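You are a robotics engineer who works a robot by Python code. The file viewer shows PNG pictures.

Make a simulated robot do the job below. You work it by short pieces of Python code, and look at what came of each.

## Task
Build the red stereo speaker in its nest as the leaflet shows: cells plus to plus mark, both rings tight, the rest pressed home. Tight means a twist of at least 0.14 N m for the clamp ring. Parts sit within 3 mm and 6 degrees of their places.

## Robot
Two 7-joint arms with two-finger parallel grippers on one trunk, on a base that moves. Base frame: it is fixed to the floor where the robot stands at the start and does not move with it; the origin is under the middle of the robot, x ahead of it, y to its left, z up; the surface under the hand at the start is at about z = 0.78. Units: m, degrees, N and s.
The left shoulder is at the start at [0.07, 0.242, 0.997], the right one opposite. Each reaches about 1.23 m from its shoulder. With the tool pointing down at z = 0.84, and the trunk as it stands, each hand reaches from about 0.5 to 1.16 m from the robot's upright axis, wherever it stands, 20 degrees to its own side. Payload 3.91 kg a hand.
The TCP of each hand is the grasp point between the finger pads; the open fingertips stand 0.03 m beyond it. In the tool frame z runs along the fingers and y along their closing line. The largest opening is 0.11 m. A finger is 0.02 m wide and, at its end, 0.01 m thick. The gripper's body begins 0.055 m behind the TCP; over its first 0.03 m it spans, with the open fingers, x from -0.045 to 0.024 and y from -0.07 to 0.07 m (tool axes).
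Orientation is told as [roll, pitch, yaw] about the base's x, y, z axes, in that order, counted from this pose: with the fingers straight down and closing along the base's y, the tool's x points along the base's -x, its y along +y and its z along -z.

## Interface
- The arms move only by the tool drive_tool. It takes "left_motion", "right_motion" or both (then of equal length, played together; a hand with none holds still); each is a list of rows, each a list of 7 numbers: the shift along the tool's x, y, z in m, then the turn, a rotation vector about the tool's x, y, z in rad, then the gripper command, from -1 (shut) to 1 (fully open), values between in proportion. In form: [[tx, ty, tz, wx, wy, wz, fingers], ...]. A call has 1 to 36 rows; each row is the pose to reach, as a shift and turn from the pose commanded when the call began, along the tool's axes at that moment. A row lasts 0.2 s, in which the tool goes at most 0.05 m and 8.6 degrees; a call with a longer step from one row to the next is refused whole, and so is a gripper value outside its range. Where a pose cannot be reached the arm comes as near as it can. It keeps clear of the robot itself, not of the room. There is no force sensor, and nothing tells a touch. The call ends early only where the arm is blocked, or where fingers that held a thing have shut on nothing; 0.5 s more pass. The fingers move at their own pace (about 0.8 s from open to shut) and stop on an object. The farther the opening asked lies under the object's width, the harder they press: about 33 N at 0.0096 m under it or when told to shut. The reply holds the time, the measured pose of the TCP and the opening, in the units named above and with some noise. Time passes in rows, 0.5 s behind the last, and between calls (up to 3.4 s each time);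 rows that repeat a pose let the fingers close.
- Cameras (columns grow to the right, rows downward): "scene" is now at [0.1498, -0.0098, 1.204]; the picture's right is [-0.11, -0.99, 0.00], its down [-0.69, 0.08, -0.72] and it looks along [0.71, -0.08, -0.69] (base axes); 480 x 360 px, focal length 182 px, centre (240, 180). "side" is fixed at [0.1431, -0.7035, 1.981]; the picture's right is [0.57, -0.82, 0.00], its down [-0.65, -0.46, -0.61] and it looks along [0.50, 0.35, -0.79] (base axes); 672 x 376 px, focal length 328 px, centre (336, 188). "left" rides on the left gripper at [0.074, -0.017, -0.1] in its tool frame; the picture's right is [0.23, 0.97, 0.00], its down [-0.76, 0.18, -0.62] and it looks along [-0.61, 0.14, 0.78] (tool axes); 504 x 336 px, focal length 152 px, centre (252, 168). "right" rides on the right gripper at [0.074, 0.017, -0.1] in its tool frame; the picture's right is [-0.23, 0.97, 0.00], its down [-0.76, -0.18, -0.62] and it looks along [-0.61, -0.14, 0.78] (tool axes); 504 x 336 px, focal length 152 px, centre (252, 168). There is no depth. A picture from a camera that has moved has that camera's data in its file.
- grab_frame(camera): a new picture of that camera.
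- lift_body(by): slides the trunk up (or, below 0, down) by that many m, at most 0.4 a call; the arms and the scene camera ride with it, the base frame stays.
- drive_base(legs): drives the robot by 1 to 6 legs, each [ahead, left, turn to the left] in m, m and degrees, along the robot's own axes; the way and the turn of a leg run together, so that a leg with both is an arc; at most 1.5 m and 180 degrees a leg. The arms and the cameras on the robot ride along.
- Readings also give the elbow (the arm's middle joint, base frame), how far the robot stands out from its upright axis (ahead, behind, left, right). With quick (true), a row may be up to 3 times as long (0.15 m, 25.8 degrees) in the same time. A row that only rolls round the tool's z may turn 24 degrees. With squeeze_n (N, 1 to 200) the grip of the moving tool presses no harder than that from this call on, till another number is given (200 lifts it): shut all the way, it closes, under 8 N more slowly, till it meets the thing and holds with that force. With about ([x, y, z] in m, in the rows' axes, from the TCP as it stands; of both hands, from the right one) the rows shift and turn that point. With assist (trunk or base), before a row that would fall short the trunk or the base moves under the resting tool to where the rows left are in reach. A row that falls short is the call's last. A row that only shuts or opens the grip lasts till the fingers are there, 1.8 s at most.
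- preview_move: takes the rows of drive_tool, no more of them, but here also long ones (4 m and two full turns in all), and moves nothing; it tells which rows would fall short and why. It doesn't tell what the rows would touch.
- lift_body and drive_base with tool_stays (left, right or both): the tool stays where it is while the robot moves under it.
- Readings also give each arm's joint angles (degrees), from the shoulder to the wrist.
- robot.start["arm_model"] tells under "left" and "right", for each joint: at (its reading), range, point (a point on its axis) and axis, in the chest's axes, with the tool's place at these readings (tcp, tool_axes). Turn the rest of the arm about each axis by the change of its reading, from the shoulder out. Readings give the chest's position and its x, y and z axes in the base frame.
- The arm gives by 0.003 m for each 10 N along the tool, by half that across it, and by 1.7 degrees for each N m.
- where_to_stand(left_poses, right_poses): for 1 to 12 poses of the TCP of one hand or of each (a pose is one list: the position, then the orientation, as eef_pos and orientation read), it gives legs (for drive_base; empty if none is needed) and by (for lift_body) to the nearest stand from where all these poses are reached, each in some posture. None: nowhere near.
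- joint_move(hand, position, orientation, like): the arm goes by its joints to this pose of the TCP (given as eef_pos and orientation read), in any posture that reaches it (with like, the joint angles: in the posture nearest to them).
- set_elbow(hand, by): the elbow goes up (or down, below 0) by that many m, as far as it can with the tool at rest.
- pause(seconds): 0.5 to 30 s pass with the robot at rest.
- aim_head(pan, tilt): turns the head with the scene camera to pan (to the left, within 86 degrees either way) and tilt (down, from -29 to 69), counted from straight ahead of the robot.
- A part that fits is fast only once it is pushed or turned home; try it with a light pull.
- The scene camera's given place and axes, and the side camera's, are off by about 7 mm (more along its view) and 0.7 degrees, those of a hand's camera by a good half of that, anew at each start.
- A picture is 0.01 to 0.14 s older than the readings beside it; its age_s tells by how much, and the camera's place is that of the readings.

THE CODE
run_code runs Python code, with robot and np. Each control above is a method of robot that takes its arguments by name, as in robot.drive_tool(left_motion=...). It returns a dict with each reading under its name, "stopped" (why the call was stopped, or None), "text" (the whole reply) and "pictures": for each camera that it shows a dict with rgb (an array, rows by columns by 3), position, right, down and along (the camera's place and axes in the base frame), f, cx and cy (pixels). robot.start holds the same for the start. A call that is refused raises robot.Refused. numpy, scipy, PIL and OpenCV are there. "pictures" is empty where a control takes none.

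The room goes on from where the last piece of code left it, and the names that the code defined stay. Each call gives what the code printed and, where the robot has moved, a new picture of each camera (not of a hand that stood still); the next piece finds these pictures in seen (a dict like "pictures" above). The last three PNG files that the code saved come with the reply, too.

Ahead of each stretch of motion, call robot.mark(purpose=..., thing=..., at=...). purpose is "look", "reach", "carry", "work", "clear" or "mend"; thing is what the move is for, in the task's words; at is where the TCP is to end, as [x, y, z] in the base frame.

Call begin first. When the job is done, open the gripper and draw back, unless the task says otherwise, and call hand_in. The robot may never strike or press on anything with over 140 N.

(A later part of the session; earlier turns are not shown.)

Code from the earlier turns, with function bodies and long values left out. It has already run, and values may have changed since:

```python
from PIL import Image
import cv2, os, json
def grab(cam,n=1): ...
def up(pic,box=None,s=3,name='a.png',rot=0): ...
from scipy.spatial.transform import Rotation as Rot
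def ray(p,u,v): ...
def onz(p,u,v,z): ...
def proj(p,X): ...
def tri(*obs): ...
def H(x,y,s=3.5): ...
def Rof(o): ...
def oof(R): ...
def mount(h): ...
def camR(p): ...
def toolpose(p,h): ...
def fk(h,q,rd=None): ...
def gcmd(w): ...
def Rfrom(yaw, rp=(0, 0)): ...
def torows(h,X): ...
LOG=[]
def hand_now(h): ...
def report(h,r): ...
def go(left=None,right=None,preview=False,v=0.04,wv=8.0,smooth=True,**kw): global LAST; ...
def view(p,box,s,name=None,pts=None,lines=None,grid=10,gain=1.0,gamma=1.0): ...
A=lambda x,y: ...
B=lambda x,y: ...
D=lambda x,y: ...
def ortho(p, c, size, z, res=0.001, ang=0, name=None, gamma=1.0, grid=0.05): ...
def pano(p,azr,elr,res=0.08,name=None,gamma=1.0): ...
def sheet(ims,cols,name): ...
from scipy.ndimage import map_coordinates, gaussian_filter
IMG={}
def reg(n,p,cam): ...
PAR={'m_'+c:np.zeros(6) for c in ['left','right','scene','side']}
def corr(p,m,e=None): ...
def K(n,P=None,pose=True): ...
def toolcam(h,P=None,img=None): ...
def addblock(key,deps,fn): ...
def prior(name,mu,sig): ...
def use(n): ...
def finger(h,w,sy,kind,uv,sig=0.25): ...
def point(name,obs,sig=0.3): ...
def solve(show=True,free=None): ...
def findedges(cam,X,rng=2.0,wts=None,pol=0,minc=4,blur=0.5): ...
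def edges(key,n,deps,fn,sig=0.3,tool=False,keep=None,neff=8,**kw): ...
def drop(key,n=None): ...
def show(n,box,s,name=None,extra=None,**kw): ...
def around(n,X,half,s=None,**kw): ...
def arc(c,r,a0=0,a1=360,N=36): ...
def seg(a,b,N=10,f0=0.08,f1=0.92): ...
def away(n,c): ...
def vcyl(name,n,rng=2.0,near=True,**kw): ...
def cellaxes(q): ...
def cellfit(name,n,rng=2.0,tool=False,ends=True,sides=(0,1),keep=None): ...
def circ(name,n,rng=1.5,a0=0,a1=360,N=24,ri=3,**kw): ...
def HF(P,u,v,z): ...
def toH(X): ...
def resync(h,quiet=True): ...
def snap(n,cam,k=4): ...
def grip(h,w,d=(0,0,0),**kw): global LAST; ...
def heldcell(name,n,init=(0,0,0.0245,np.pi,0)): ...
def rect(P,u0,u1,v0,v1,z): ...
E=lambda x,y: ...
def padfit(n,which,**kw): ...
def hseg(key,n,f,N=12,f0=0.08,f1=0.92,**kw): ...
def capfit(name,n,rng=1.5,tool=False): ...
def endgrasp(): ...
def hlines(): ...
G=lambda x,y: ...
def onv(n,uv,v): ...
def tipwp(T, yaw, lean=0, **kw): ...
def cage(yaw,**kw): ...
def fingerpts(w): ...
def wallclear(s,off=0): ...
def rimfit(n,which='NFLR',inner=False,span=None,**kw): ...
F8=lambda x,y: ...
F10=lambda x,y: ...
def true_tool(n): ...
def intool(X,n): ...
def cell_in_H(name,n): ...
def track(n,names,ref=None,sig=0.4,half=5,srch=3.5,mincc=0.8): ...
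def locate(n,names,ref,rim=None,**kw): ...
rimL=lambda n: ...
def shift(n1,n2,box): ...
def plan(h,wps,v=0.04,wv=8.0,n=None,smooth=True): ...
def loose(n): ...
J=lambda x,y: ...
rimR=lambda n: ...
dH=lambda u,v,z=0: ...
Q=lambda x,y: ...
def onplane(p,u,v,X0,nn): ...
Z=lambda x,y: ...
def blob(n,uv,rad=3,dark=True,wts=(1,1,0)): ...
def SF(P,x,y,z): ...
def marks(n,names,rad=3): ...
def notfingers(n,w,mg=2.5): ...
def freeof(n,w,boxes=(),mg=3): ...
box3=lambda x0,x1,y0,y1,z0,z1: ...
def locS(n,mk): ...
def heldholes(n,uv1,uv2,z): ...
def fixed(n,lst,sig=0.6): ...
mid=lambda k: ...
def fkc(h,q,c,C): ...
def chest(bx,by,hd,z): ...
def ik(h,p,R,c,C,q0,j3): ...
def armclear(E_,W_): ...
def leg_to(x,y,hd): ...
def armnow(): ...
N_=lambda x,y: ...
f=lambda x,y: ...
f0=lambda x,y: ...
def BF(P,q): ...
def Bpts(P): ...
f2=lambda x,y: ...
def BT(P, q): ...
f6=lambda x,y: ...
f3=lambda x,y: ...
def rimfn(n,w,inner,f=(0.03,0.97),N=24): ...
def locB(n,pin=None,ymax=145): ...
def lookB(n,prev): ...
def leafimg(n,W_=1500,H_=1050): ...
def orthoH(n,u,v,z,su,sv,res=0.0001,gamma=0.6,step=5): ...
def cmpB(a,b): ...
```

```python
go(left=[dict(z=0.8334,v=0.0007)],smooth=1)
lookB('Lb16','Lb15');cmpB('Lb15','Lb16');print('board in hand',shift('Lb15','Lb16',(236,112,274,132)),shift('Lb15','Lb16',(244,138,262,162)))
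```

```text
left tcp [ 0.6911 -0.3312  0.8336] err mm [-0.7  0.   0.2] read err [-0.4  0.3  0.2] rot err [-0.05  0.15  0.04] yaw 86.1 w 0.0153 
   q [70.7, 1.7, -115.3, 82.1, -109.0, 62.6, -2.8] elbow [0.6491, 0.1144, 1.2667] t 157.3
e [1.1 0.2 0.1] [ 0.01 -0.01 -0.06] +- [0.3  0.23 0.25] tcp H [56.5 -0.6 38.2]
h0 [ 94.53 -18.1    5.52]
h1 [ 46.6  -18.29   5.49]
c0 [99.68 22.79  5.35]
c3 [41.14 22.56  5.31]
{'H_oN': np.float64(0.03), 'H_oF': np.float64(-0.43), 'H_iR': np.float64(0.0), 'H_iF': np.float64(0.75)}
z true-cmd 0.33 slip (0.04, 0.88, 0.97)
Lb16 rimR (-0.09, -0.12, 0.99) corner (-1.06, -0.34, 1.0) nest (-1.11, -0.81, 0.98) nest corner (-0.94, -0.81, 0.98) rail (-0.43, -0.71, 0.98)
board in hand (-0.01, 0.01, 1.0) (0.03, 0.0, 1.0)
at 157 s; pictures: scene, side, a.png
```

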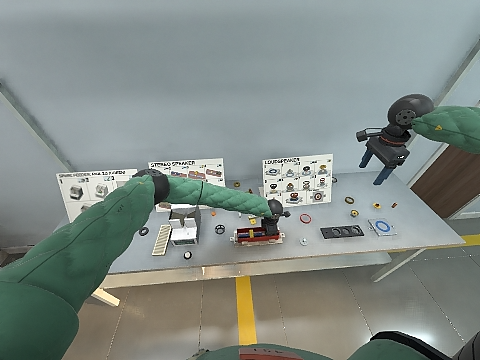

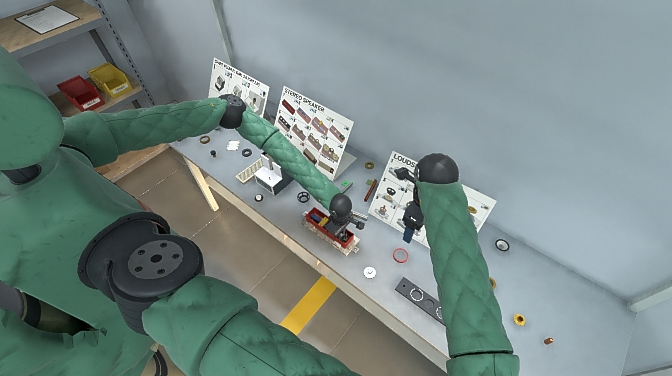

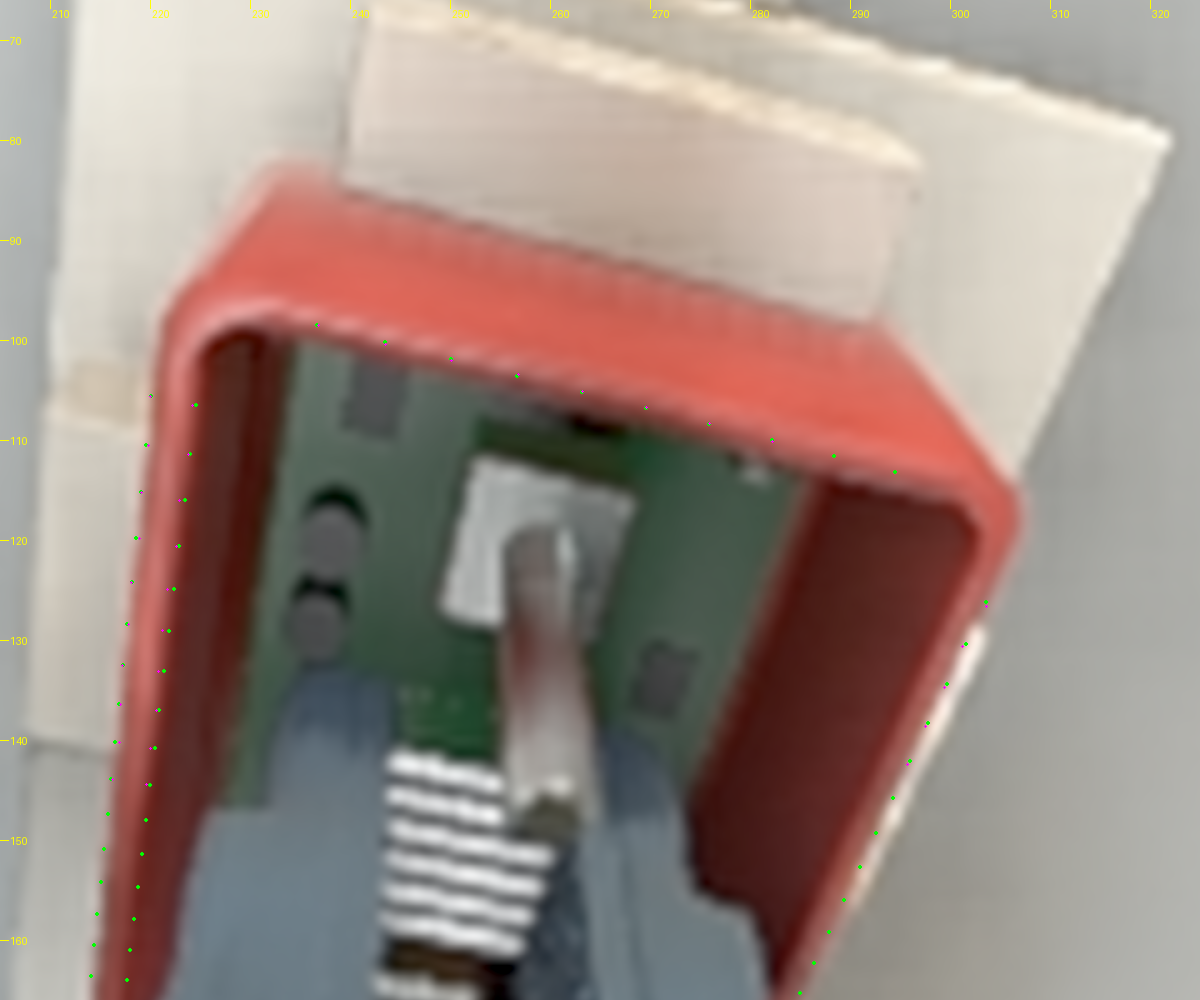

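```python
for X,r in LOG:
    for h in X:
        s=X[h][-1]
        if abs(s[0]-0.7)<0.02 and -0.34<s[1]<-0.18 and s[2]<0.9: print(r['time_s'],h,len(X[h]),'cmd',np.round(toH(s[:3])*1000,1),'zmin/max',np.round((X[h][:,2].min()-.7955)*1000,1),np.round((X[h][:,2].max()-.7955)*1000,1),'yaw',round(s[3],1),np.round(s[4:6],1),'w',round(s[6],3),'read z',round((r[h+'_eef_pos'][2]-.7955)*1000,1),r[h+'_width'])
for i in range(6,18):
    n='R%d'%i;print(n,np.round(toH(true_tool(n)[0])*1000,1),np.round(toH(toolpose(IMG[n],'right')[0])*1000,1),'e' if 'e_'+n in PAR else '')
sheet([view(K('R%d'%i),np.array([205,100,305,190]),4.8,gamma=0.8,grid=0) for i in range(6,18)],4,'a.png')
```

```text
25.7 left 24 cmd [ 3.5  2.3 76.5] zmin/max 76.5 303.0 yaw 266.0 [0. 0.] w 0.0 read z 94.4 0.0001
32.6 left 7 cmd [-93.7 -12.6  73.5] zmin/max 73.5 110.8 yaw 149.2 [4.1 6.9] w 0.029 read z 72.4 0.0282
35.7 left 13 cmd [-71.3 -16.3  74.3] zmin/max 73.6 74.3 yaw 185.0 [-0.7  8. ] w 0.022 read z 72.3 0.021
37.8 left 9 cmd [-74.5  11.8  50.3] zmin/max 50.3 74.3 yaw 184.1 [-2.9 40.9] w 0.024 read z 50.4 0.0241
42.4 left 18 cmd [-63.5   1.2  80.8] zmin/max 50.7 97.0 yaw 265.5 [ 2.  -0.2] w 0.0 read z 80.4 0.0166
43.9 left 5 cmd [-64.7  -0.9  52.7] zmin/max 52.7 80.2 yaw 265.8 [ 2.  -0.2] w 0.0 read z 51.8 0.0166
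45.5 left 7 cmd [-64.5  -0.6  31.2] zmin/max 31.2 52.2 yaw 265.4 [ 2.  -0.2] w 0.0 read z 33.4 0.0166
46.5 left 3 cmd [-64.5  -0.6  26.2] zmin/max 26.2 29.9 yaw 265.4 [ 2.  -0.2] w 0.0 read z 32.3 0.0167
47.4 left 3 cmd [-64.5  -0.6  35.4] zmin/max 28.6 35.4 yaw 265.4 [ 2.  -0.2] w 0.0 read z 33.8 0.0166
48.2 left 2 cmd [-65.   -1.   32.4] zmin/max 32.4 33.9 yaw 265.4 [ 2.  -0.2] w 0.0 read z 31.3 0.0166
63.8 left 31 cmd [ 2.7  0.3 78.2] zmin/max 27.5 179.5 yaw 86.1 [0. 0.] w 0.0 read z 78.5 0.017
65.3 left 6 cmd [ 1.7 -1.  51.7] zmin/max 51.7 77.4 yaw 86.1 [0. 0.] w 0.0 read z 51.2 0.017
67.4 left 9 cmd [ 3.  -1.8 31.7] zmin/max 31.7 51.6 yaw 86.1 [0. 0.] w 0.0 read z 32.4 0.017
69.4 left 8 cmd [ 3.  -1.8 36.2] zmin/max 27.7 36.2 yaw 86.1 [0. 0.] w 0.0 read z 35.1 0.017
70.1 left 3 cmd [ 3.  -1.8 32.9] zmin/max 32.9 35.5 yaw 86.1 [0. 0.] w 0.0 read z 31.7 0.017
85.0 right 22 cmd [-32.8   0.   80.5] zmin/max 23.5 117.8 yaw -3.9 [0. 0.] w 0.0 read z 77.5 0.0166
86.4 right 6 cmd [-32.4   3.2  63. ] zmin/max 63.0 80.0 yaw -4.2 [0. 0.] w 0.0 read z 60.5 0.0166
88.2 right 8 cmd [-31.9   3.3  47.5] zmin/max 47.5 62.5 yaw -4.2 [0. 0.] w 0.0 read z 50.7 0.0166
89.4 right 5 cmd [-31.9   3.3  42.5] zmin/max 42.5 47.1 yaw -4.2 [0. 0.] w 0.0 read z 50.6 0.0166
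90.6 right 5 cmd [-31.9   3.3  55.3] zmin/max 43.6 55.3 yaw -4.2 [0. 0.] w 0.0 read z 52.3 0.0166
92.5 right 7 cmd [-31.9   3.3  55.5] zmin/max 52.3 55.5 yaw -4.2 [0. 0.] w 0.022 read z 55.2 0.0222
95.1 right 9 cmd [-31.6   3.1  50. ] zmin/max 50.0 66.5 yaw -4.2 [0. 0.] w 0.0 read z 53.7 0.0168
96.4 right 6 cmd [-31.6   3.1  43.5] zmin/max 43.5 49.6 yaw -4.2 [0. 0.] w 0.0 read z 53.6 0.0168
97.8 right 5 cmd [-31.6   3.1  58. ] zmin/max 44.8 58.0 yaw -4.2 [0. 0.] w 0.0 read z 55.9 0.0168
100.4 right 12 cmd [-31.8   3.5  55.3] zmin/max 55.3 74.0 yaw -4.2 [0. 0.] w 0.0 read z 54.1 0.0168
103.2 right 13 cmd [-31.8   3.5  56.9] zmin/max 41.3 56.9 yaw -4.2 [0. 0.] w 0.0 read z 54.6 0.0168
104.6 right 6 cmd [-31.8   3.5  54.1] zmin/max 54.1 55.5 yaw -4.2 [0. 0.] w 0.028 read z 50.8 0.0276
142.7 left 23 cmd [57.1 -0.  84.5] zmin/max 84.5 326.9 yaw 86.1 [0. 0.] w 0.0 read z 84.6 0.0154
144.9 left 6 cmd [56.5 -2.5 49.5] zmin/max 49.5 82.9 yaw 86.1 [ 0.  -0.8] w 0.0 read z 49.3 0.0154
146.3 left 6 cmd [56.3 -2.1 38.5] zmin/max 38.5 48.8 yaw 86.1 [ 0.  -0.8] w 0.0 read z 38.9 0.0154
147.6 left 6 cmd [56.3 -2.1 31.5] zmin/max 31.5 38.1 yaw 86.1 [ 0.  -0.8] w 0.0 read z 37.9 0.0154
148.8 left 5 cmd [56.3 -2.1 26.1] zmin/max 26.1 31.0 yaw 86.1 [ 0.  -0.8] w 0.0 read z 37.8 0.0153
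150.3 left 7 cmd [56.3 -2.1 39.5] zmin/max 27.3 39.5 yaw 86.1 [ 0.  -0.8] w 0.0 read z 40.2 0.0153
152.4 left 9 cmd [56.9 -1.8 40. ] zmin/max 40.0 51.4 yaw 86.1 [ 0.  -0.8] w 0.0 read z 40.6 0.0153
153.3 left 4 cmd [56.8 -1.  36. ] zmin/max 36.0 39.5 yaw 86.1 [ 0.  -0.8] w 0.0 read z 37.6 0.0153
155.0 left 8 cmd [56.8 -1.  22. ] zmin/max 22.0 34.9 yaw 86.1 [ 0.  -0.8] w 0.0 read z 36.8 0.0152
156.4 left 6 cmd [56.8 -1.  36.9] zmin/max 24.4 36.9 yaw 86.1 [ 0.  -0.8] w 0.0 read z 37.2 0.0153
157.3 left 3 cmd [56.8 -1.  37.9] zmin/max 37.1 37.9 yaw 86.1 [ 0.  -0.8] w 0.0 read z 38.1 0.0153
R6 [-33.5  -1.   77.4] [-33.6   0.3  76.9] e
R7 [-33.6   2.   61.9] [-33.2   3.   62.4] e
R8 [-32.8   2.4  51.5] [-34.3   3.6  52. ] e
R9 [-32.7   2.3  51.5] [-32.4   3.1  51.6] e
R10 [-32.9   2.2  53.4] [-33.    2.9  52.9] e
R11 [-33.5   2.6  54.8] [-33.4   4.1  55.5] e
R12 [-33.2   3.2  54.6] [-33.1   4.8  54.9] e
R13 [-32.9   2.8  54.8] [-33.8   3.   53.6] e
R14 [-32.9   2.9  54.6] [-33.7   3.   53.5] e
R15 [-32.8   2.3  56.6] [-33.5   3.1  56.1] e
R16 [-32.7   2.8  54.9] [-31.3   2.6  54.6] e
R17 [-32.8   2.9  53.9] [-32.5   3.1  55.9] e
at 157 s; pictures: a.png
```

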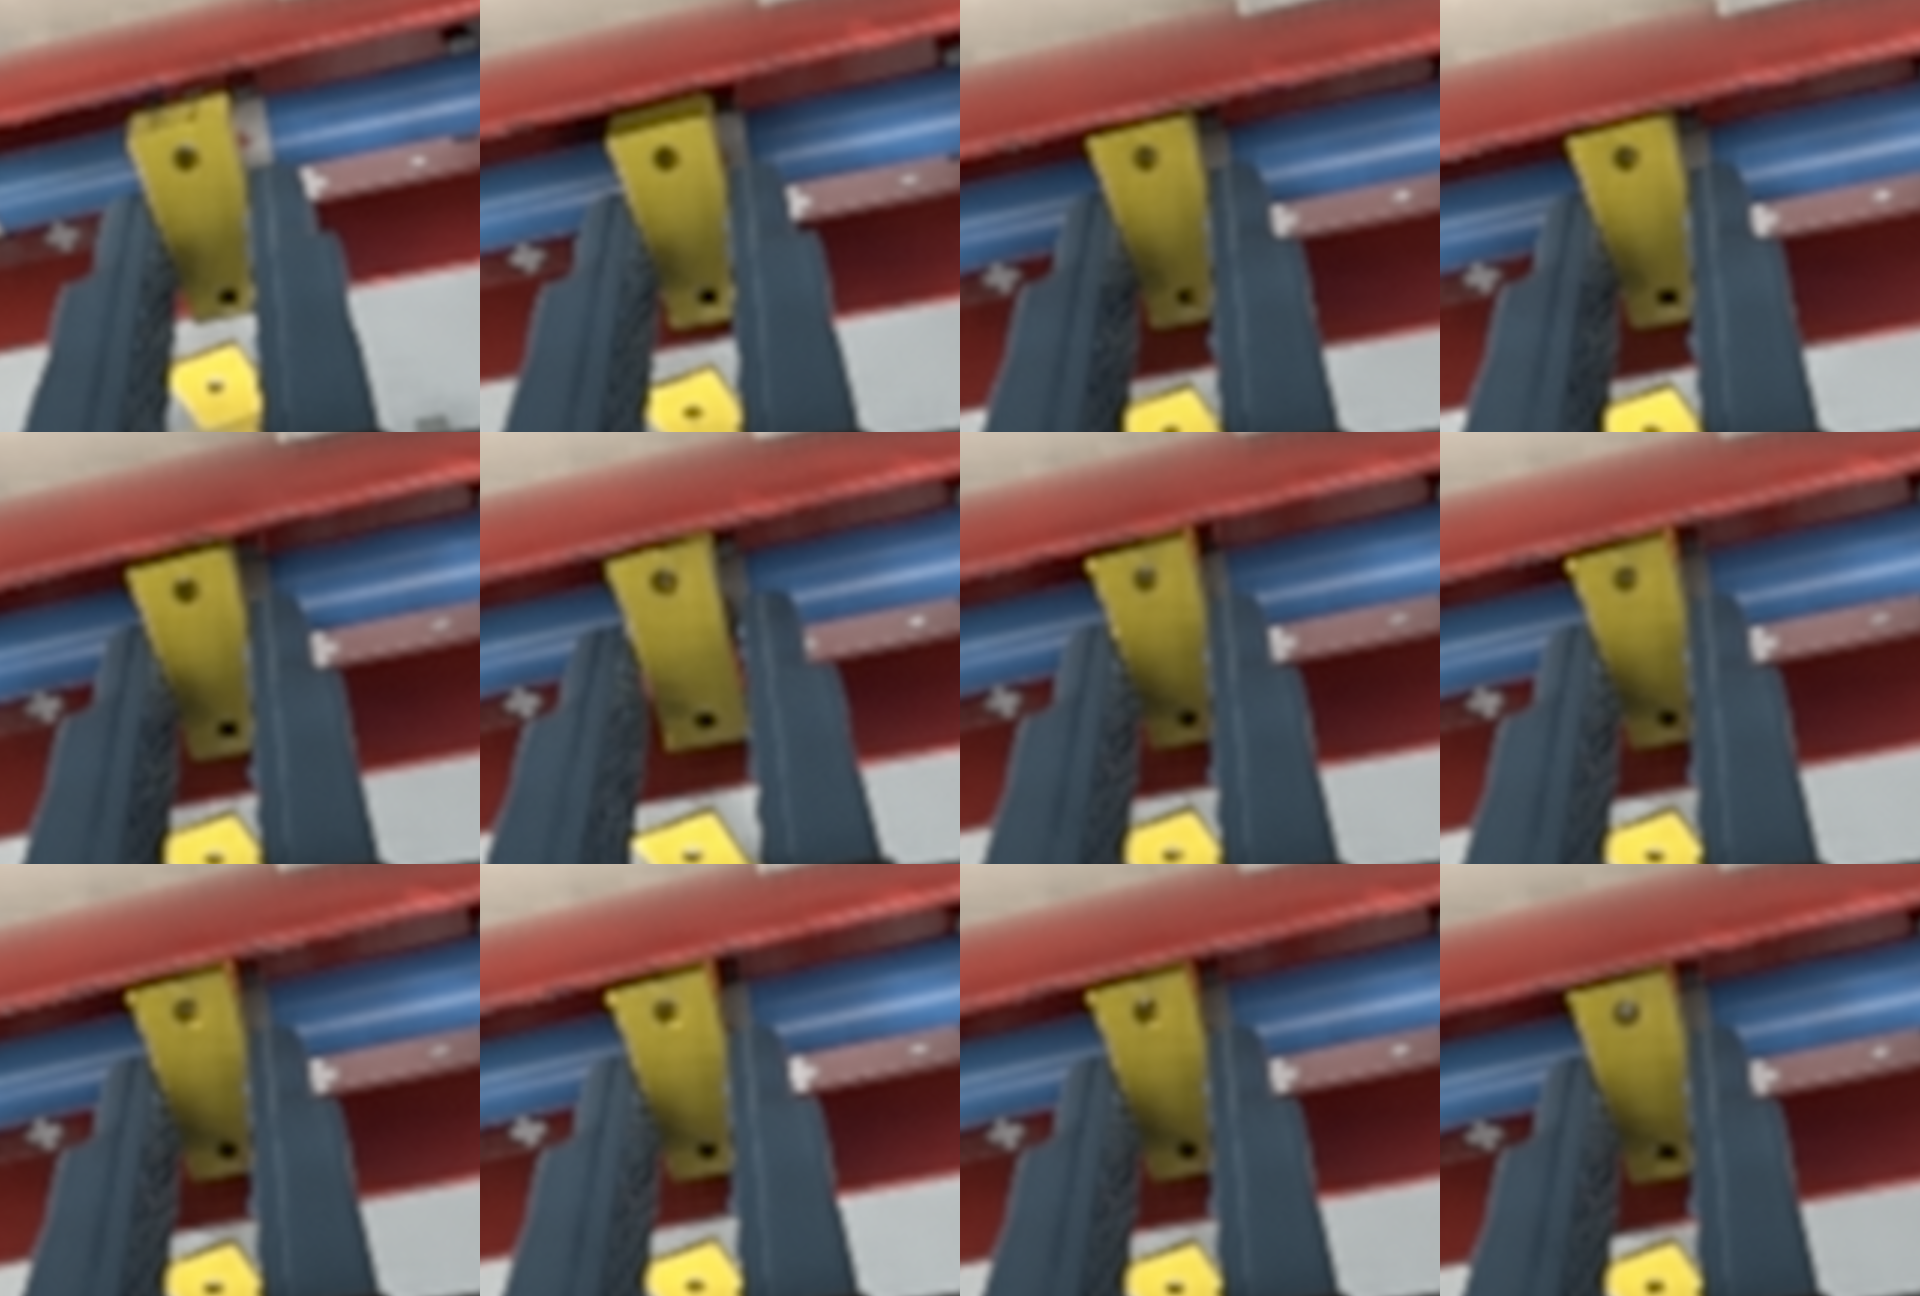

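```python
PAR['Bt'][2]-=0.0014;PAR['Bt'][3]=np.radians(-0.6)
robot.mark(purpose='mend',thing='board',at=[0.692,-0.331,0.832])
go(left=[dict(d=dH(-0.0003,0,0.026),v=0.008),dict(t=1),dict(z=0.846,v=0.007),dict(z=0.8335,v=0.003)],smooth=1)
lookB('Lb17','Lb16');cmpB('Lb15','Lb17')
```

```text
left tcp [ 0.6928 -0.33    0.8348] err mm [1.  0.9 1.3] read err [ 1.2 -0.3  0.7] rot err [-0.13  0.18 -0.09] yaw 86.1 w 0.0153 
   q [70.6, 1.8, -115.1, 82.1, -109.0, 62.7, -2.9] elbow [0.6522, 0.113, 1.2646] t 159.9
e [ 0.2 -0.5 -0.2] [ 0.   -0.02  0.22] +- [0.3  0.24 0.24] tcp H [56.1 -0.1 39.1]
h0 [ 94.23 -17.57   7.63]
h1 [ 46.31 -17.88   7.53]
c0 [99.28 23.33  7.97]
c3 [40.74 22.96  7.85]
{'H_oN': np.float64(0.03), 'H_oF': np.float64(-0.36), 'H_iR': np.float64(-0.01), 'H_iF': np.float64(0.62)}
z true-cmd 1.1 slip (0.05, 0.84, 0.98)
Lb17 rimR (0.29, -1.04, 0.97) corner (-0.34, -1.44, 1.0) nest (-0.08, -1.86, 0.98) nest corner (-0.3, -1.76, 0.99) rail (0.77, -1.77, 0.97)
at 160 s; pictures: scene, side, a.png
```

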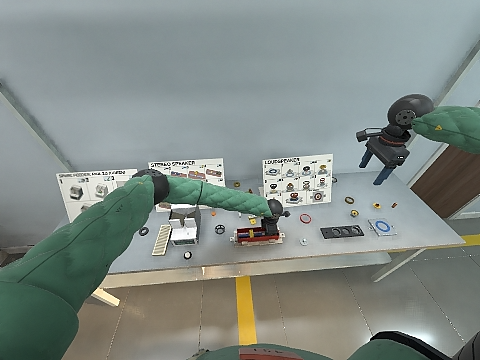

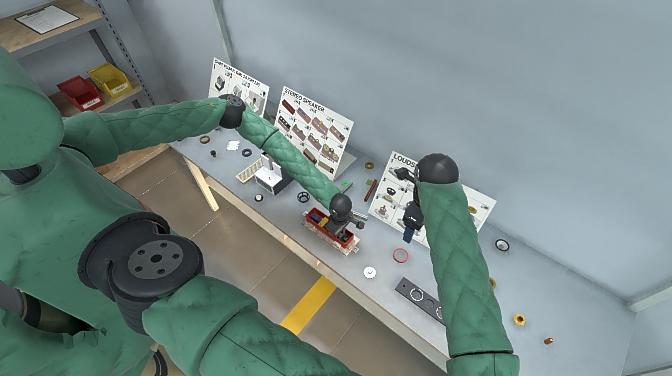

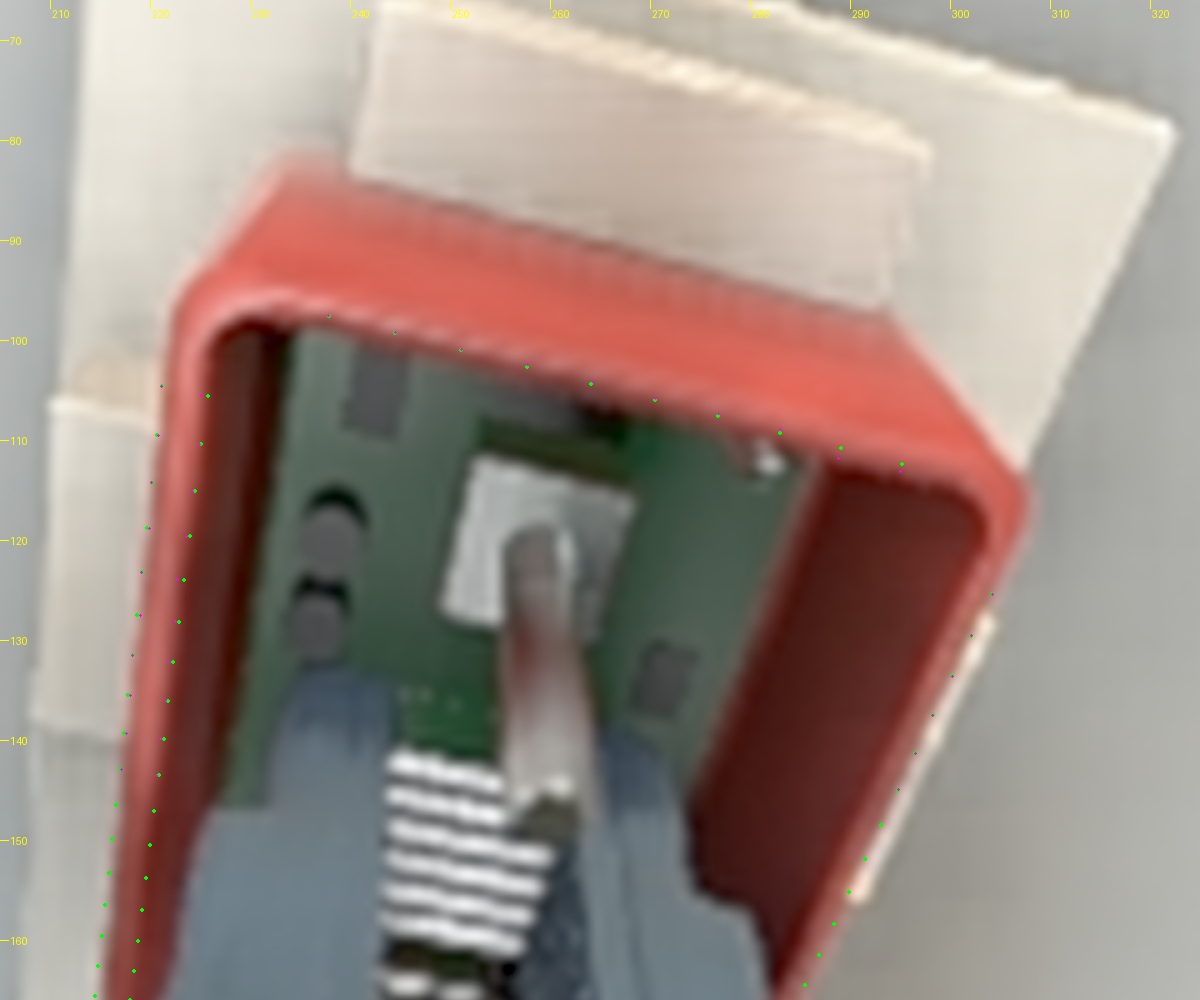

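```python
robot.mark(purpose='work',thing='board',at=[0.692,-0.331,0.832])
go(left=[dict(d=dH(0,-0.0003,-0.001),t=0.6),dict(z=0.8235,v=0.002)],smooth=1)
lookB('Lb18','Lb17');cmpB('Lb17','Lb18');im1=Image.open('a.png').copy()
go(left=[dict(z=0.8305,v=0.003),dict(z=0.8330,v=0.0008)],smooth=1)
lookB('Lb19','Lb18');cmpB('Lb18','Lb19');print('board in hand',shift('Lb18','Lb19',(236,112,274,132)))
sheet([view(K(n),np.array([205,66,325,166]),8,gamma=0.65) for n in ('Lb18','Lb19')],2,'a.png')
```

```text
left tcp [ 0.6913 -0.3293  0.8313] err mm [-0.2  1.6  7.8] read err [ 1.5 -1.2  7.8] rot err [ 0.    0.25 -0.06] yaw 86.1 w 0.0153 
   q [70.3, 1.6, -115.1, 81.4, -108.8, 62.7, -3.3] elbow [0.6527, 0.1118, 1.2638] t 161.5
e [ 1.1 -1.8  1.3] [ 0.   -0.01  0.13] +- [0.3  0.23 0.24] tcp H [56.7 -0.5 37.1]
h0 [ 94.68 -18.07   5.52]
h1 [ 46.75 -18.32   5.54]
c0 [99.77 22.83  5.79]
c3 [41.23 22.52  5.8 ]
{'H_oN': np.float64(-0.01), 'H_oF': np.float64(-0.46), 'H_iR': np.float64(-0.01), 'H_iF': np.float64(0.81)}
z true-cmd 9.06 slip (0.05, 0.91, 0.97)
Lb18 rimR (-0.43, 1.25, 0.97) corner (-0.25, 1.69, 1.0) nest (-0.94, 0.02, 0.97) nest corner (-0.3, 0.56, 0.99) rail (-2.97, 1.32, 0.93)
left tcp [ 0.691  -0.3299  0.8332] err mm [-0.6  0.9  0.2] read err [ 0.8 -0.7  0.4] rot err [-0.21  0.12 -0.07] yaw 86.1 w 0.0153 
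   q [71.0, 1.6, -115.9, 82.3, -108.7, 62.2, -2.5] elbow [0.6516, 0.1129, 1.2719] t 163.0
e [ 0.8 -1.1 -0.4] [ 0.   -0.01  0.12] +- [0.3  0.23 0.24] tcp H [56.7 -1.2 37.3]
h0 [ 94.78 -18.61   5.8 ]
h1 [ 46.85 -18.85   5.64]
c0 [99.88 22.29  6.2 ]
c3 [41.34 21.99  6.  ]
{'H_oN': np.float64(0.05), 'H_oF': np.float64(-0.4), 'H_iR': np.float64(-0.01), 'H_iF': np.float64(0.71)}
z true-cmd -0.25 slip (0.04, 0.9, 0.97)
Lb19 rimR (-0.06, -0.11, 1.0) corner (-0.87, -0.42, 1.0) nest (-0.95, -0.22, 0.98) nest corner (-0.81, -0.28, 0.99) rail (-0.18, -0.29, 0.99)
board in hand (-0.01, 0.01, 1.0)
at 163 s; pictures: scene, side, a.png
```

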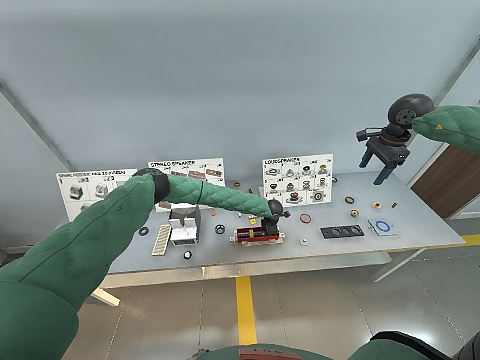

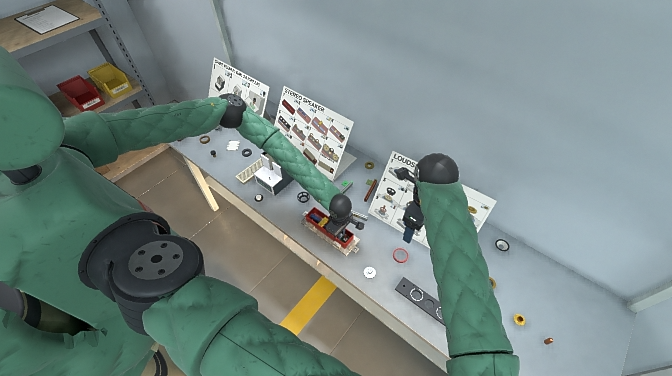

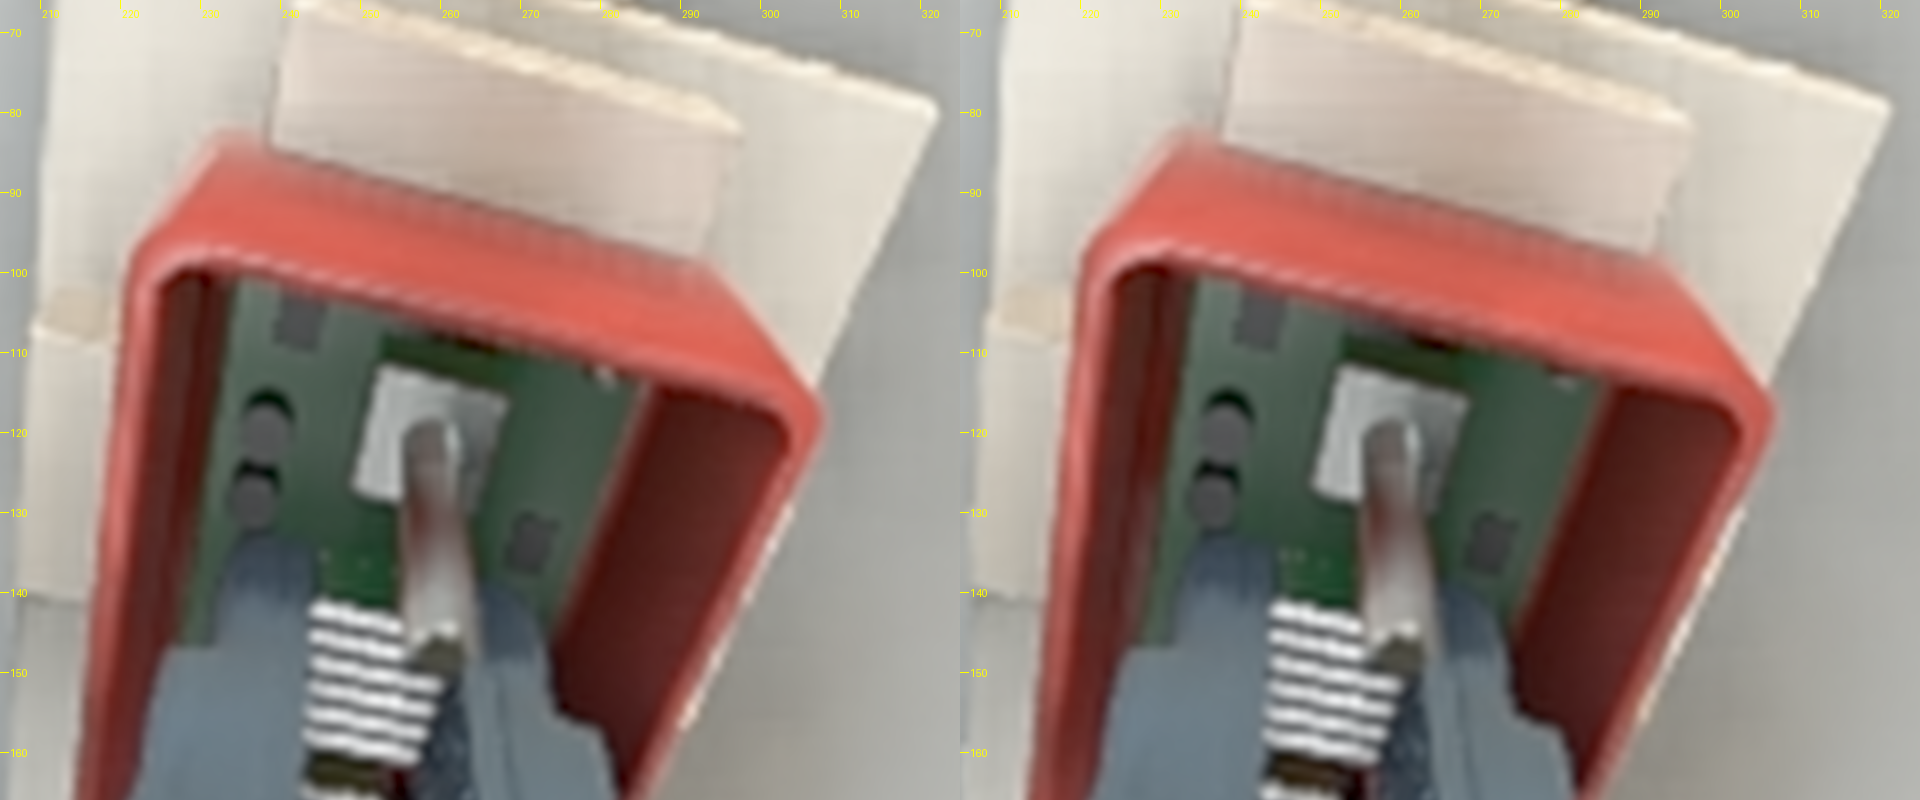

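```python
go(left=[dict(d=dH(0,0.0004,0.0011),v=0.0007)],smooth=1)
lookB('Lb20','Lb19');cmpB('Lb19','Lb20');print('board in hand',shift('Lb19','Lb20',(236,112,274,132)))
```

```text
left tcp [ 0.693  -0.3301  0.8339] err mm [ 1.   0.8 -0.2] read err [ 0.5  1.  -0.1] rot err [-0.08  0.04  0.05] yaw 86.1 w 0.0153 
   q [71.1, 1.6, -115.8, 82.2, -108.5, 62.2, -2.6] elbow [0.6554, 0.1121, 1.2688] t 163.7
e [-0.7 -0.7  0.3] [ 0.   -0.01  0.07] +- [0.3  0.24 0.25] tcp H [56.4 -0.6 38.8]
h0 [ 94.44 -17.98   7.23]
h1 [ 46.51 -18.28   7.18]
c0 [99.49 22.92  7.67]
c3 [40.95 22.55  7.6 ]
{'H_oN': np.float64(0.02), 'H_oF': np.float64(-0.39), 'H_iR': np.float64(-0.01), 'H_iF': np.float64(0.66)}
z true-cmd 0.19 slip (0.05, 0.86, 0.98)
Lb20 rimR (0.32, -0.65, 0.99) corner (0.6, -0.79, 0.99) nest (1.58, 0.24, 0.97) nest corner (1.02, -0.21, 0.99) rail (2.75, -0.91, 0.95)
board in hand (0.0, -0.0, 1.0)
at 164 s; pictures: scene, side, a.png
```

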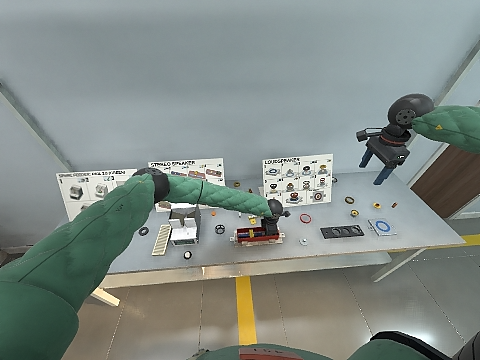

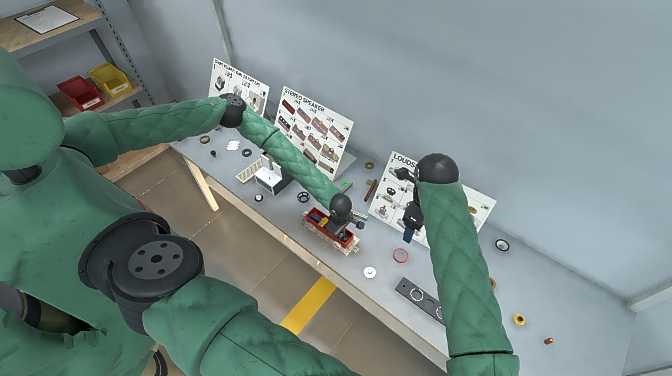

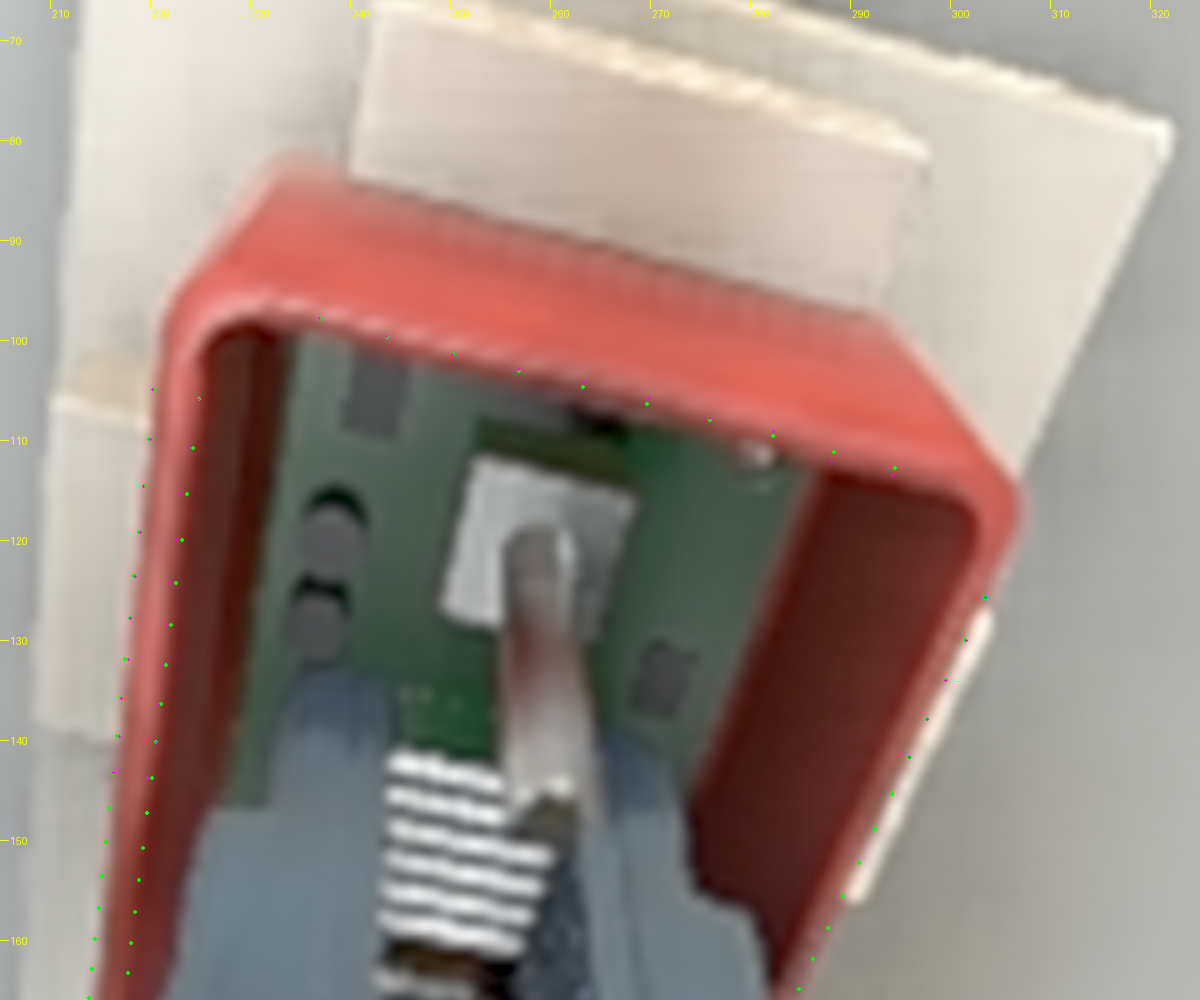

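```python
from scipy.optimize import least_squares
def align(ref,n,mask,zfn,x0=None,pri=(1,1)):
    # pose change of the camera of picture n from that of ref, against the things under mask
    k=K(ref);g=lambda n:gaussian_filter(IMG[n]['rgbf']@np.array([.3,.59,.11],np.float32),0.9)
    A,B=g(ref),g(n);gy,gx=np.gradient(A);m=mask&(np.hypot(gx,gy)>3);v,u=np.nonzero(m)
    d=np.array(k['along'])+((u+.5-k['cx'])/k['f'])[:,None]*np.array(k['right'])+((v+.5-k['cy'])/k['f'])[:,None]*np.array(k['down'])
    z=zfn(u,v) if callable(zfn) else zfn;X=k['position']+d*((z-k['position'][2])/d[:,2])[:,None];t=true_tool(ref)[0];a=A[v,u]
    def res(x):
        Y=Rot.from_rotvec(-x[3:6]*0.01).apply(X-t-x[:3]*0.001)+t;q=proj(k,Y)-.5
        return np.r_[(map_coordinates(B,[q[:,1],q[:,0]],order=1)*(1+x[6])+x[7]-a)/4,x[:3]*0.01,x[3:5]*pri[0],x[5]*pri[1]]
    x=np.zeros(8) if x0 is None else np.r_[x0,np.zeros(8-len(x0))]
    s=least_squares(res,x,loss='soft_l1',diff_step=None,jac=lambda x:np.stack([(res(x+e)-res(x-e))/0.04 for e in np.eye(8)*0.02],1));x=s.x
    return toH(PAR['H'][:3]+x[:3]*0.001)*1000,np.degrees(x[3:6]*0.01)
def pmask(polys):
    M=np.zeros((336,504),np.uint8)
    for p in polys: cv2.fillPoly(M,[np.array(p,np.int32)],1)
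    return M>0
Mw=pmask([[(2,2),(400,2),(345,110),(318,110),(300,74),(228,58),(216,140),(195,172),(130,170),(105,200),(2,200)]])
Mh=pmask([[(219,94),(232,88),(300,103),(311,116),(304,128),(298,124),(298,117),(232,102),(226,140),(220,140)]])
for n in ['Lb%d'%i for i in range(8,21)]:
    x0=(true_tool(n)[0]-true_tool('Lb10')[0])*1000
    a,ra=align('Lb10',n,Mw,lambda u,v:np.where(u>200,0.792,0.787),x0);b,rb=align('Lb10',n,Mh,0.834,x0,pri=(30,30))
    print(n,'hand vs table',np.round(a,2),np.round(ra,2),' vs housing',np.round(b,2))
```

```text
Lb8 hand vs table [-0.64 -0.56  1.85] [ 0.01 -0.12  0.  ]  vs housing [-0.57 -0.41  1.6 ]
Lb9 hand vs table [-0.16 -0.22  0.21] [ 0.01 -0.19  0.04]  vs housing [-0.07 -0.11 -0.05]
Lb10 hand vs table [-0.  0.  0.] [0. 0. 0.]  vs housing [-0.  0.  0.]
Lb11 hand vs table [-1.16 -1.16  2.81] [ 0.01 -0.18  0.01]  vs housing [-0.81 -1.04  2.5 ]
Lb12 hand vs table [-0.04 -1.01  3.67] [ 0.03 -0.11  0.  ]  vs housing [ 0.1  -0.92  3.1 ]
Lb13 hand vs table [0.12 0.5  0.3 ] [-0.03 -0.07 -0.01]  vs housing [-0.02  0.14  0.01]
Lb14 hand vs table [ 0.37  0.67 -0.77] [ 0.03 -0.02 -0.08]  vs housing [ 0.17  0.21 -0.77]
Lb15 hand vs table [ 0.24  0.9  -0.39] [-0.04 -0.11 -0.04]  vs housing [-0.09  0.13 -0.56]
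Lb16 hand vs table [-0.04  0.01  0.43] [-0.05 -0.12 -0.  ]  vs housing [-0.   -0.49  0.07]
Lb17 hand vs table [-0.76  0.67  1.51] [ 0.   -0.09 -0.01]  vs housing [-0.51  0.12  1.28]
Lb18 hand vs table [-0.43 -0.13 -1.05] [ 0.03 -0.    0.01]  vs housing [ 0.05 -0.27 -1.08]
Lb19 hand vs table [-0.52 -1.   -0.77] [-0.1  -0.17 -0.02]  vs housing [-0.08 -0.88 -0.86]
Lb20 hand vs table [-0.67  0.43  1.3 ] [-0.02 -0.08  0.02]  vs housing [-0.28 -0.29  0.78]
at 164 s; pictures: none, as the robot has not moved
```

```python
sheet([view(K(n),np.array([0,0,504,250]),2) for n in ('R14','R17','L20','L21')],2,'a.png')
```

```text
at 164 s; pictures: none, as the robot has not moved
```

```python
sheet([view(K(n),np.array([0,0,504,250]),1.9,grid=20) for n in ('R14','R17','L20','L21')],2,'a.png')
```

```text
at 164 s; pictures: a.png
```

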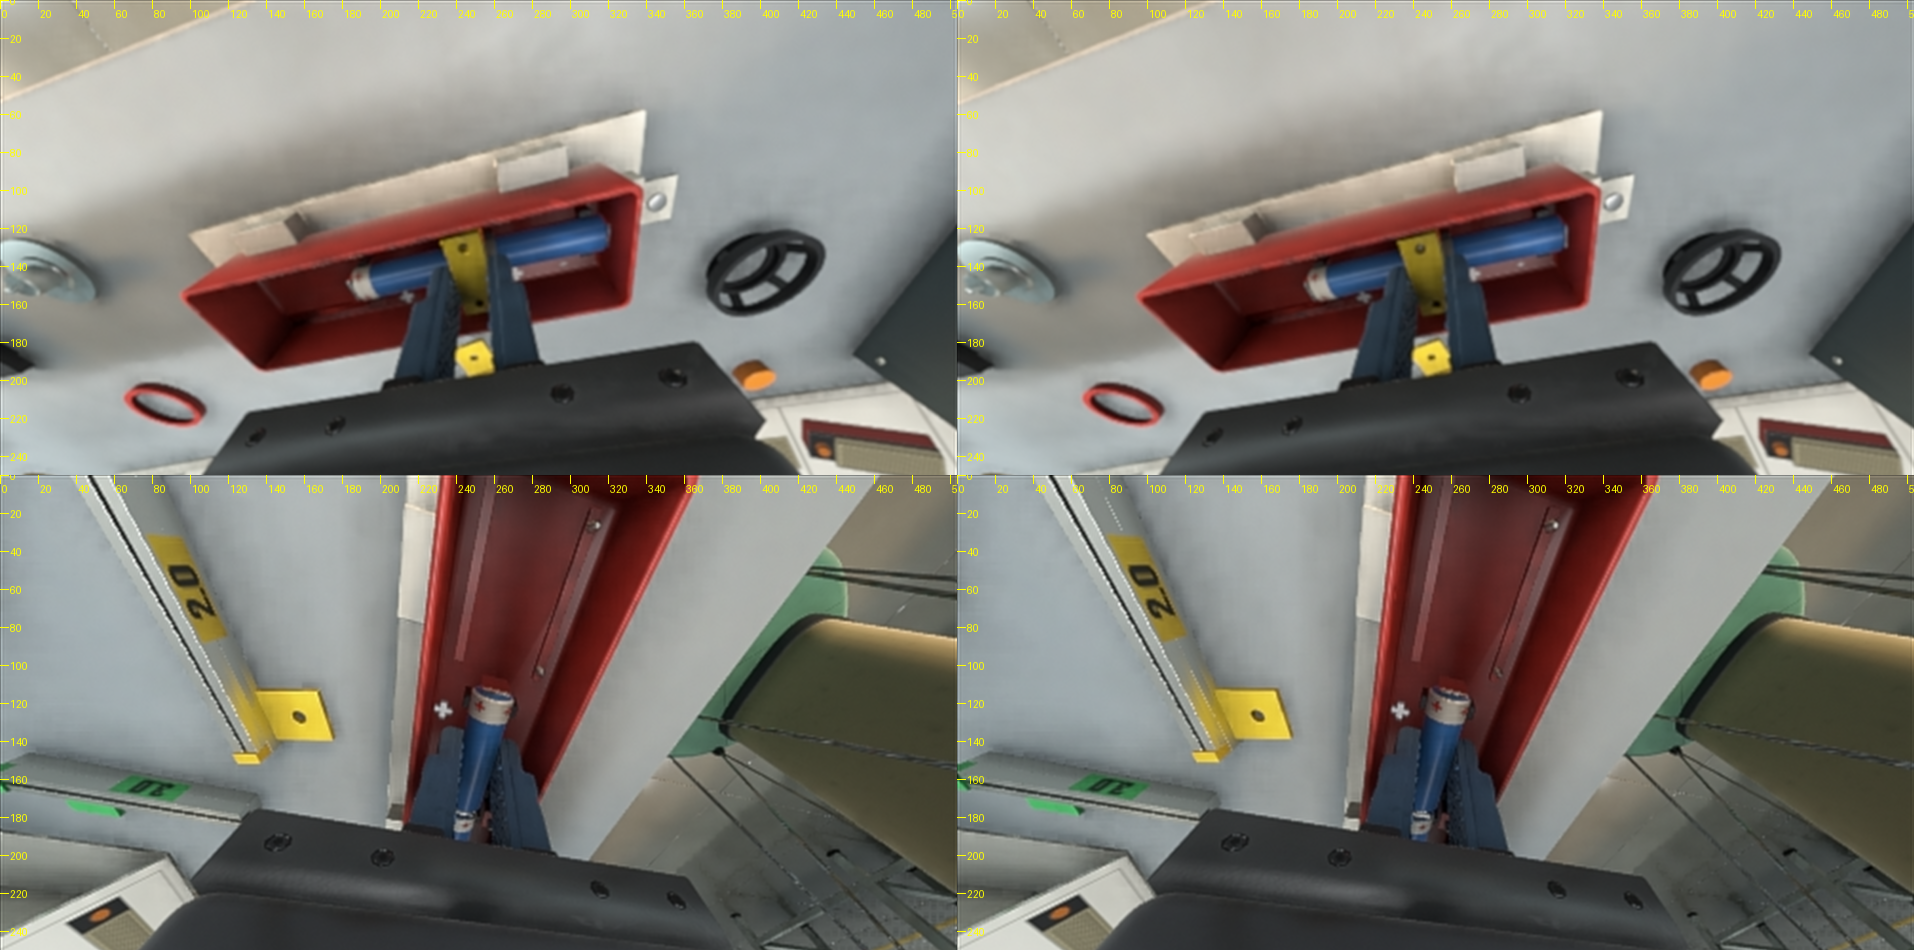

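```python
MwR=pmask([[(92,118),(344,52),(344,80),(100,140)],[(340,88),(362,88),(360,120),(340,122)],[(366,116),(440,116),(440,170),(366,170)],[(60,195),(112,195),(112,228),(60,228)],[(382,186),(412,186),(412,206),(390,206)],[(2,120),(55,120),(55,165),(2,165)]])
MhR=pmask([[(92,150),(100,148),(140,188),(206,178),(206,188),(136,200)],[(278,162),(326,152),(330,104),(320,100),(334,94),(340,100),(336,164),(278,174)],[(105,150),(228,120),(228,128),(108,158)]])
MsR=pmask([[(236,125),(252,123),(253,136),(240,138)],[(247,154),(256,154),(256,164),(247,164)]])
for n in ['R%d'%i for i in (8,9,10,13,15,16,17)]:
    x0=(true_tool(n)[0]-true_tool('R14')[0])*1000
    a,ra=align('R14',n,MwR,0.79,x0);b,rb=align('R14',n,MhR,0.834,x0)
    print(n,'hand vs table',np.round(a,2),np.round(ra,2),' vs housing',np.round(b,2),np.round(rb,2),'strap',shift('R14',n,(237,125,252,137)),shift('R14',n,(247,154,257,164)))
```

```text
R8 hand vs table [-0.5  -0.21 -3.13] [0.22 0.1  0.28]  vs housing [ 0.18 -0.47 -3.04] [0.36 0.08 0.47] strap (0.09, 2.35, 0.95) (-0.37, 2.22, 0.93)
R9 hand vs table [-0.21 -0.42 -3.23] [ 0.13 -0.15  0.24]  vs housing [ 0.19 -0.69 -3.04] [ 0.25 -0.24  0.36] strap (0.08, 2.38, 0.94) (0.07, 2.26, 0.94)
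R10 hand vs table [-0.04 -0.31 -1.08] [ 0.11  0.01 -0.11]  vs housing [ 0.25 -0.84 -0.82] [0.28 0.16 0.26] strap (0.24, 2.51, 0.93) (0.09, 2.32, 0.93)
R13 hand vs table [ 0.04 -0.02  0.19] [-0.03  0.06 -0.09]  vs housing [-0.03  0.04  0.12] [-0.03  0.12 -0.1 ] strap (0.1, 0.07, 0.98) (0.06, 0.03, 0.99)
R15 hand vs table [ 0.07 -0.92  2.23] [ 0.    0.17 -0.1 ]  vs housing [ 0.08 -0.57  2.1 ] [-0.01  0.12 -0.09] strap (0.01, 0.09, 0.98) (-0.06, 0.07, 0.98)
R16 hand vs table [ 0.26 -0.44  0.45] [ 0.03  0.01 -0.09]  vs housing [-0.04  0.06  0.12] [-0.11 -0.   -0.19] strap (-0.0, 0.18, 0.98) (0.01, 0.0, 1.0)
R17 hand vs table [ 0.24 -0.17  0.9 ] [ 0.05  0.15 -0.05]  vs housing [-0.   -0.06 -0.72] [-0.03 -0.11 -0.04] strap (0.29, 0.8, 0.9) (0.04, 0.42, 0.97)
at 164 s; pictures: none, as the robot has not moved
```

```python
robot.mark(purpose='mend',thing='board',at=[0.692,-0.331,0.832])
go(left=[dict(d=dH(0,0,0.036),v=0.01),dict(t=1),dict(z=0.846,v=0.008),dict(z=0.833,v=0.0035),dict(z=0.8125,v=0.003),dict(t=1)],smooth=1)
lookB('Lb21','Lb20')
def relB(n,ref='Lb10'):
    x0=(true_tool(n)[0]-true_tool(ref)[0])*1000
    a,ra=align(ref,n,Mw,lambda u,v:np.where(u>200,0.792,0.787),x0);b,rb=align(ref,n,Mh,0.834,x0,pri=(30,30))
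    print(n,'hand vs table',np.round(a,2),np.round(ra,2),' vs housing',np.round(b,2),'housing',np.round(a-b,2),'board in hand',shift(ref,n,(236,112,274,132)))
relB('Lb18');relB('Lb21')
```

```text
left tcp [ 0.6929 -0.331   0.8303] err mm [ 1.  -0.1 17.8] read err [ 0.4 -1.6 16.3] rot err [ 0.03  0.34 -0.01] yaw 86.1 w 0.0149 
   q [70.3, 1.1, -115.4, 80.6, -108.2, 62.5, -3.9] elbow [0.6455, 0.1093, 1.2643] t 168.0
e [-0.4 -0.7 -0.1] [ 0.   -0.01  0.01] +- [0.29 0.23 0.25] tcp H [57.2 -0.3 34.7]
h0 [ 95.23 -17.89   3.2 ]
h1 [ 47.3  -18.08   3.22]
c0 [100.37  23.01   3.4 ]
c3 [41.83 22.76  3.43]
{'H_oN': np.float64(0.05), 'H_oF': np.float64(-0.44), 'H_iR': np.float64(-0.0), 'H_iF': np.float64(0.76)}
z true-cmd 17.71 slip (-0.09, 2.19, 0.95)
Lb18 hand vs table [-0.43 -0.13 -1.05] [ 0.03 -0.    0.01]  vs housing [ 0.05 -0.27 -1.08] housing [-0.48  0.15  0.03] board in hand (0.0, 0.71, 0.98)
Lb21 hand vs table [ 0.34  0.6  -3.53] [ 0.02 -0.02 -0.1 ]  vs housing [ 0.72 -0.01 -3.07] housing [-0.38  0.6  -0.45] board in hand (-0.13, 1.97, 0.97)
at 168 s; pictures: scene, left, side, a.png
```

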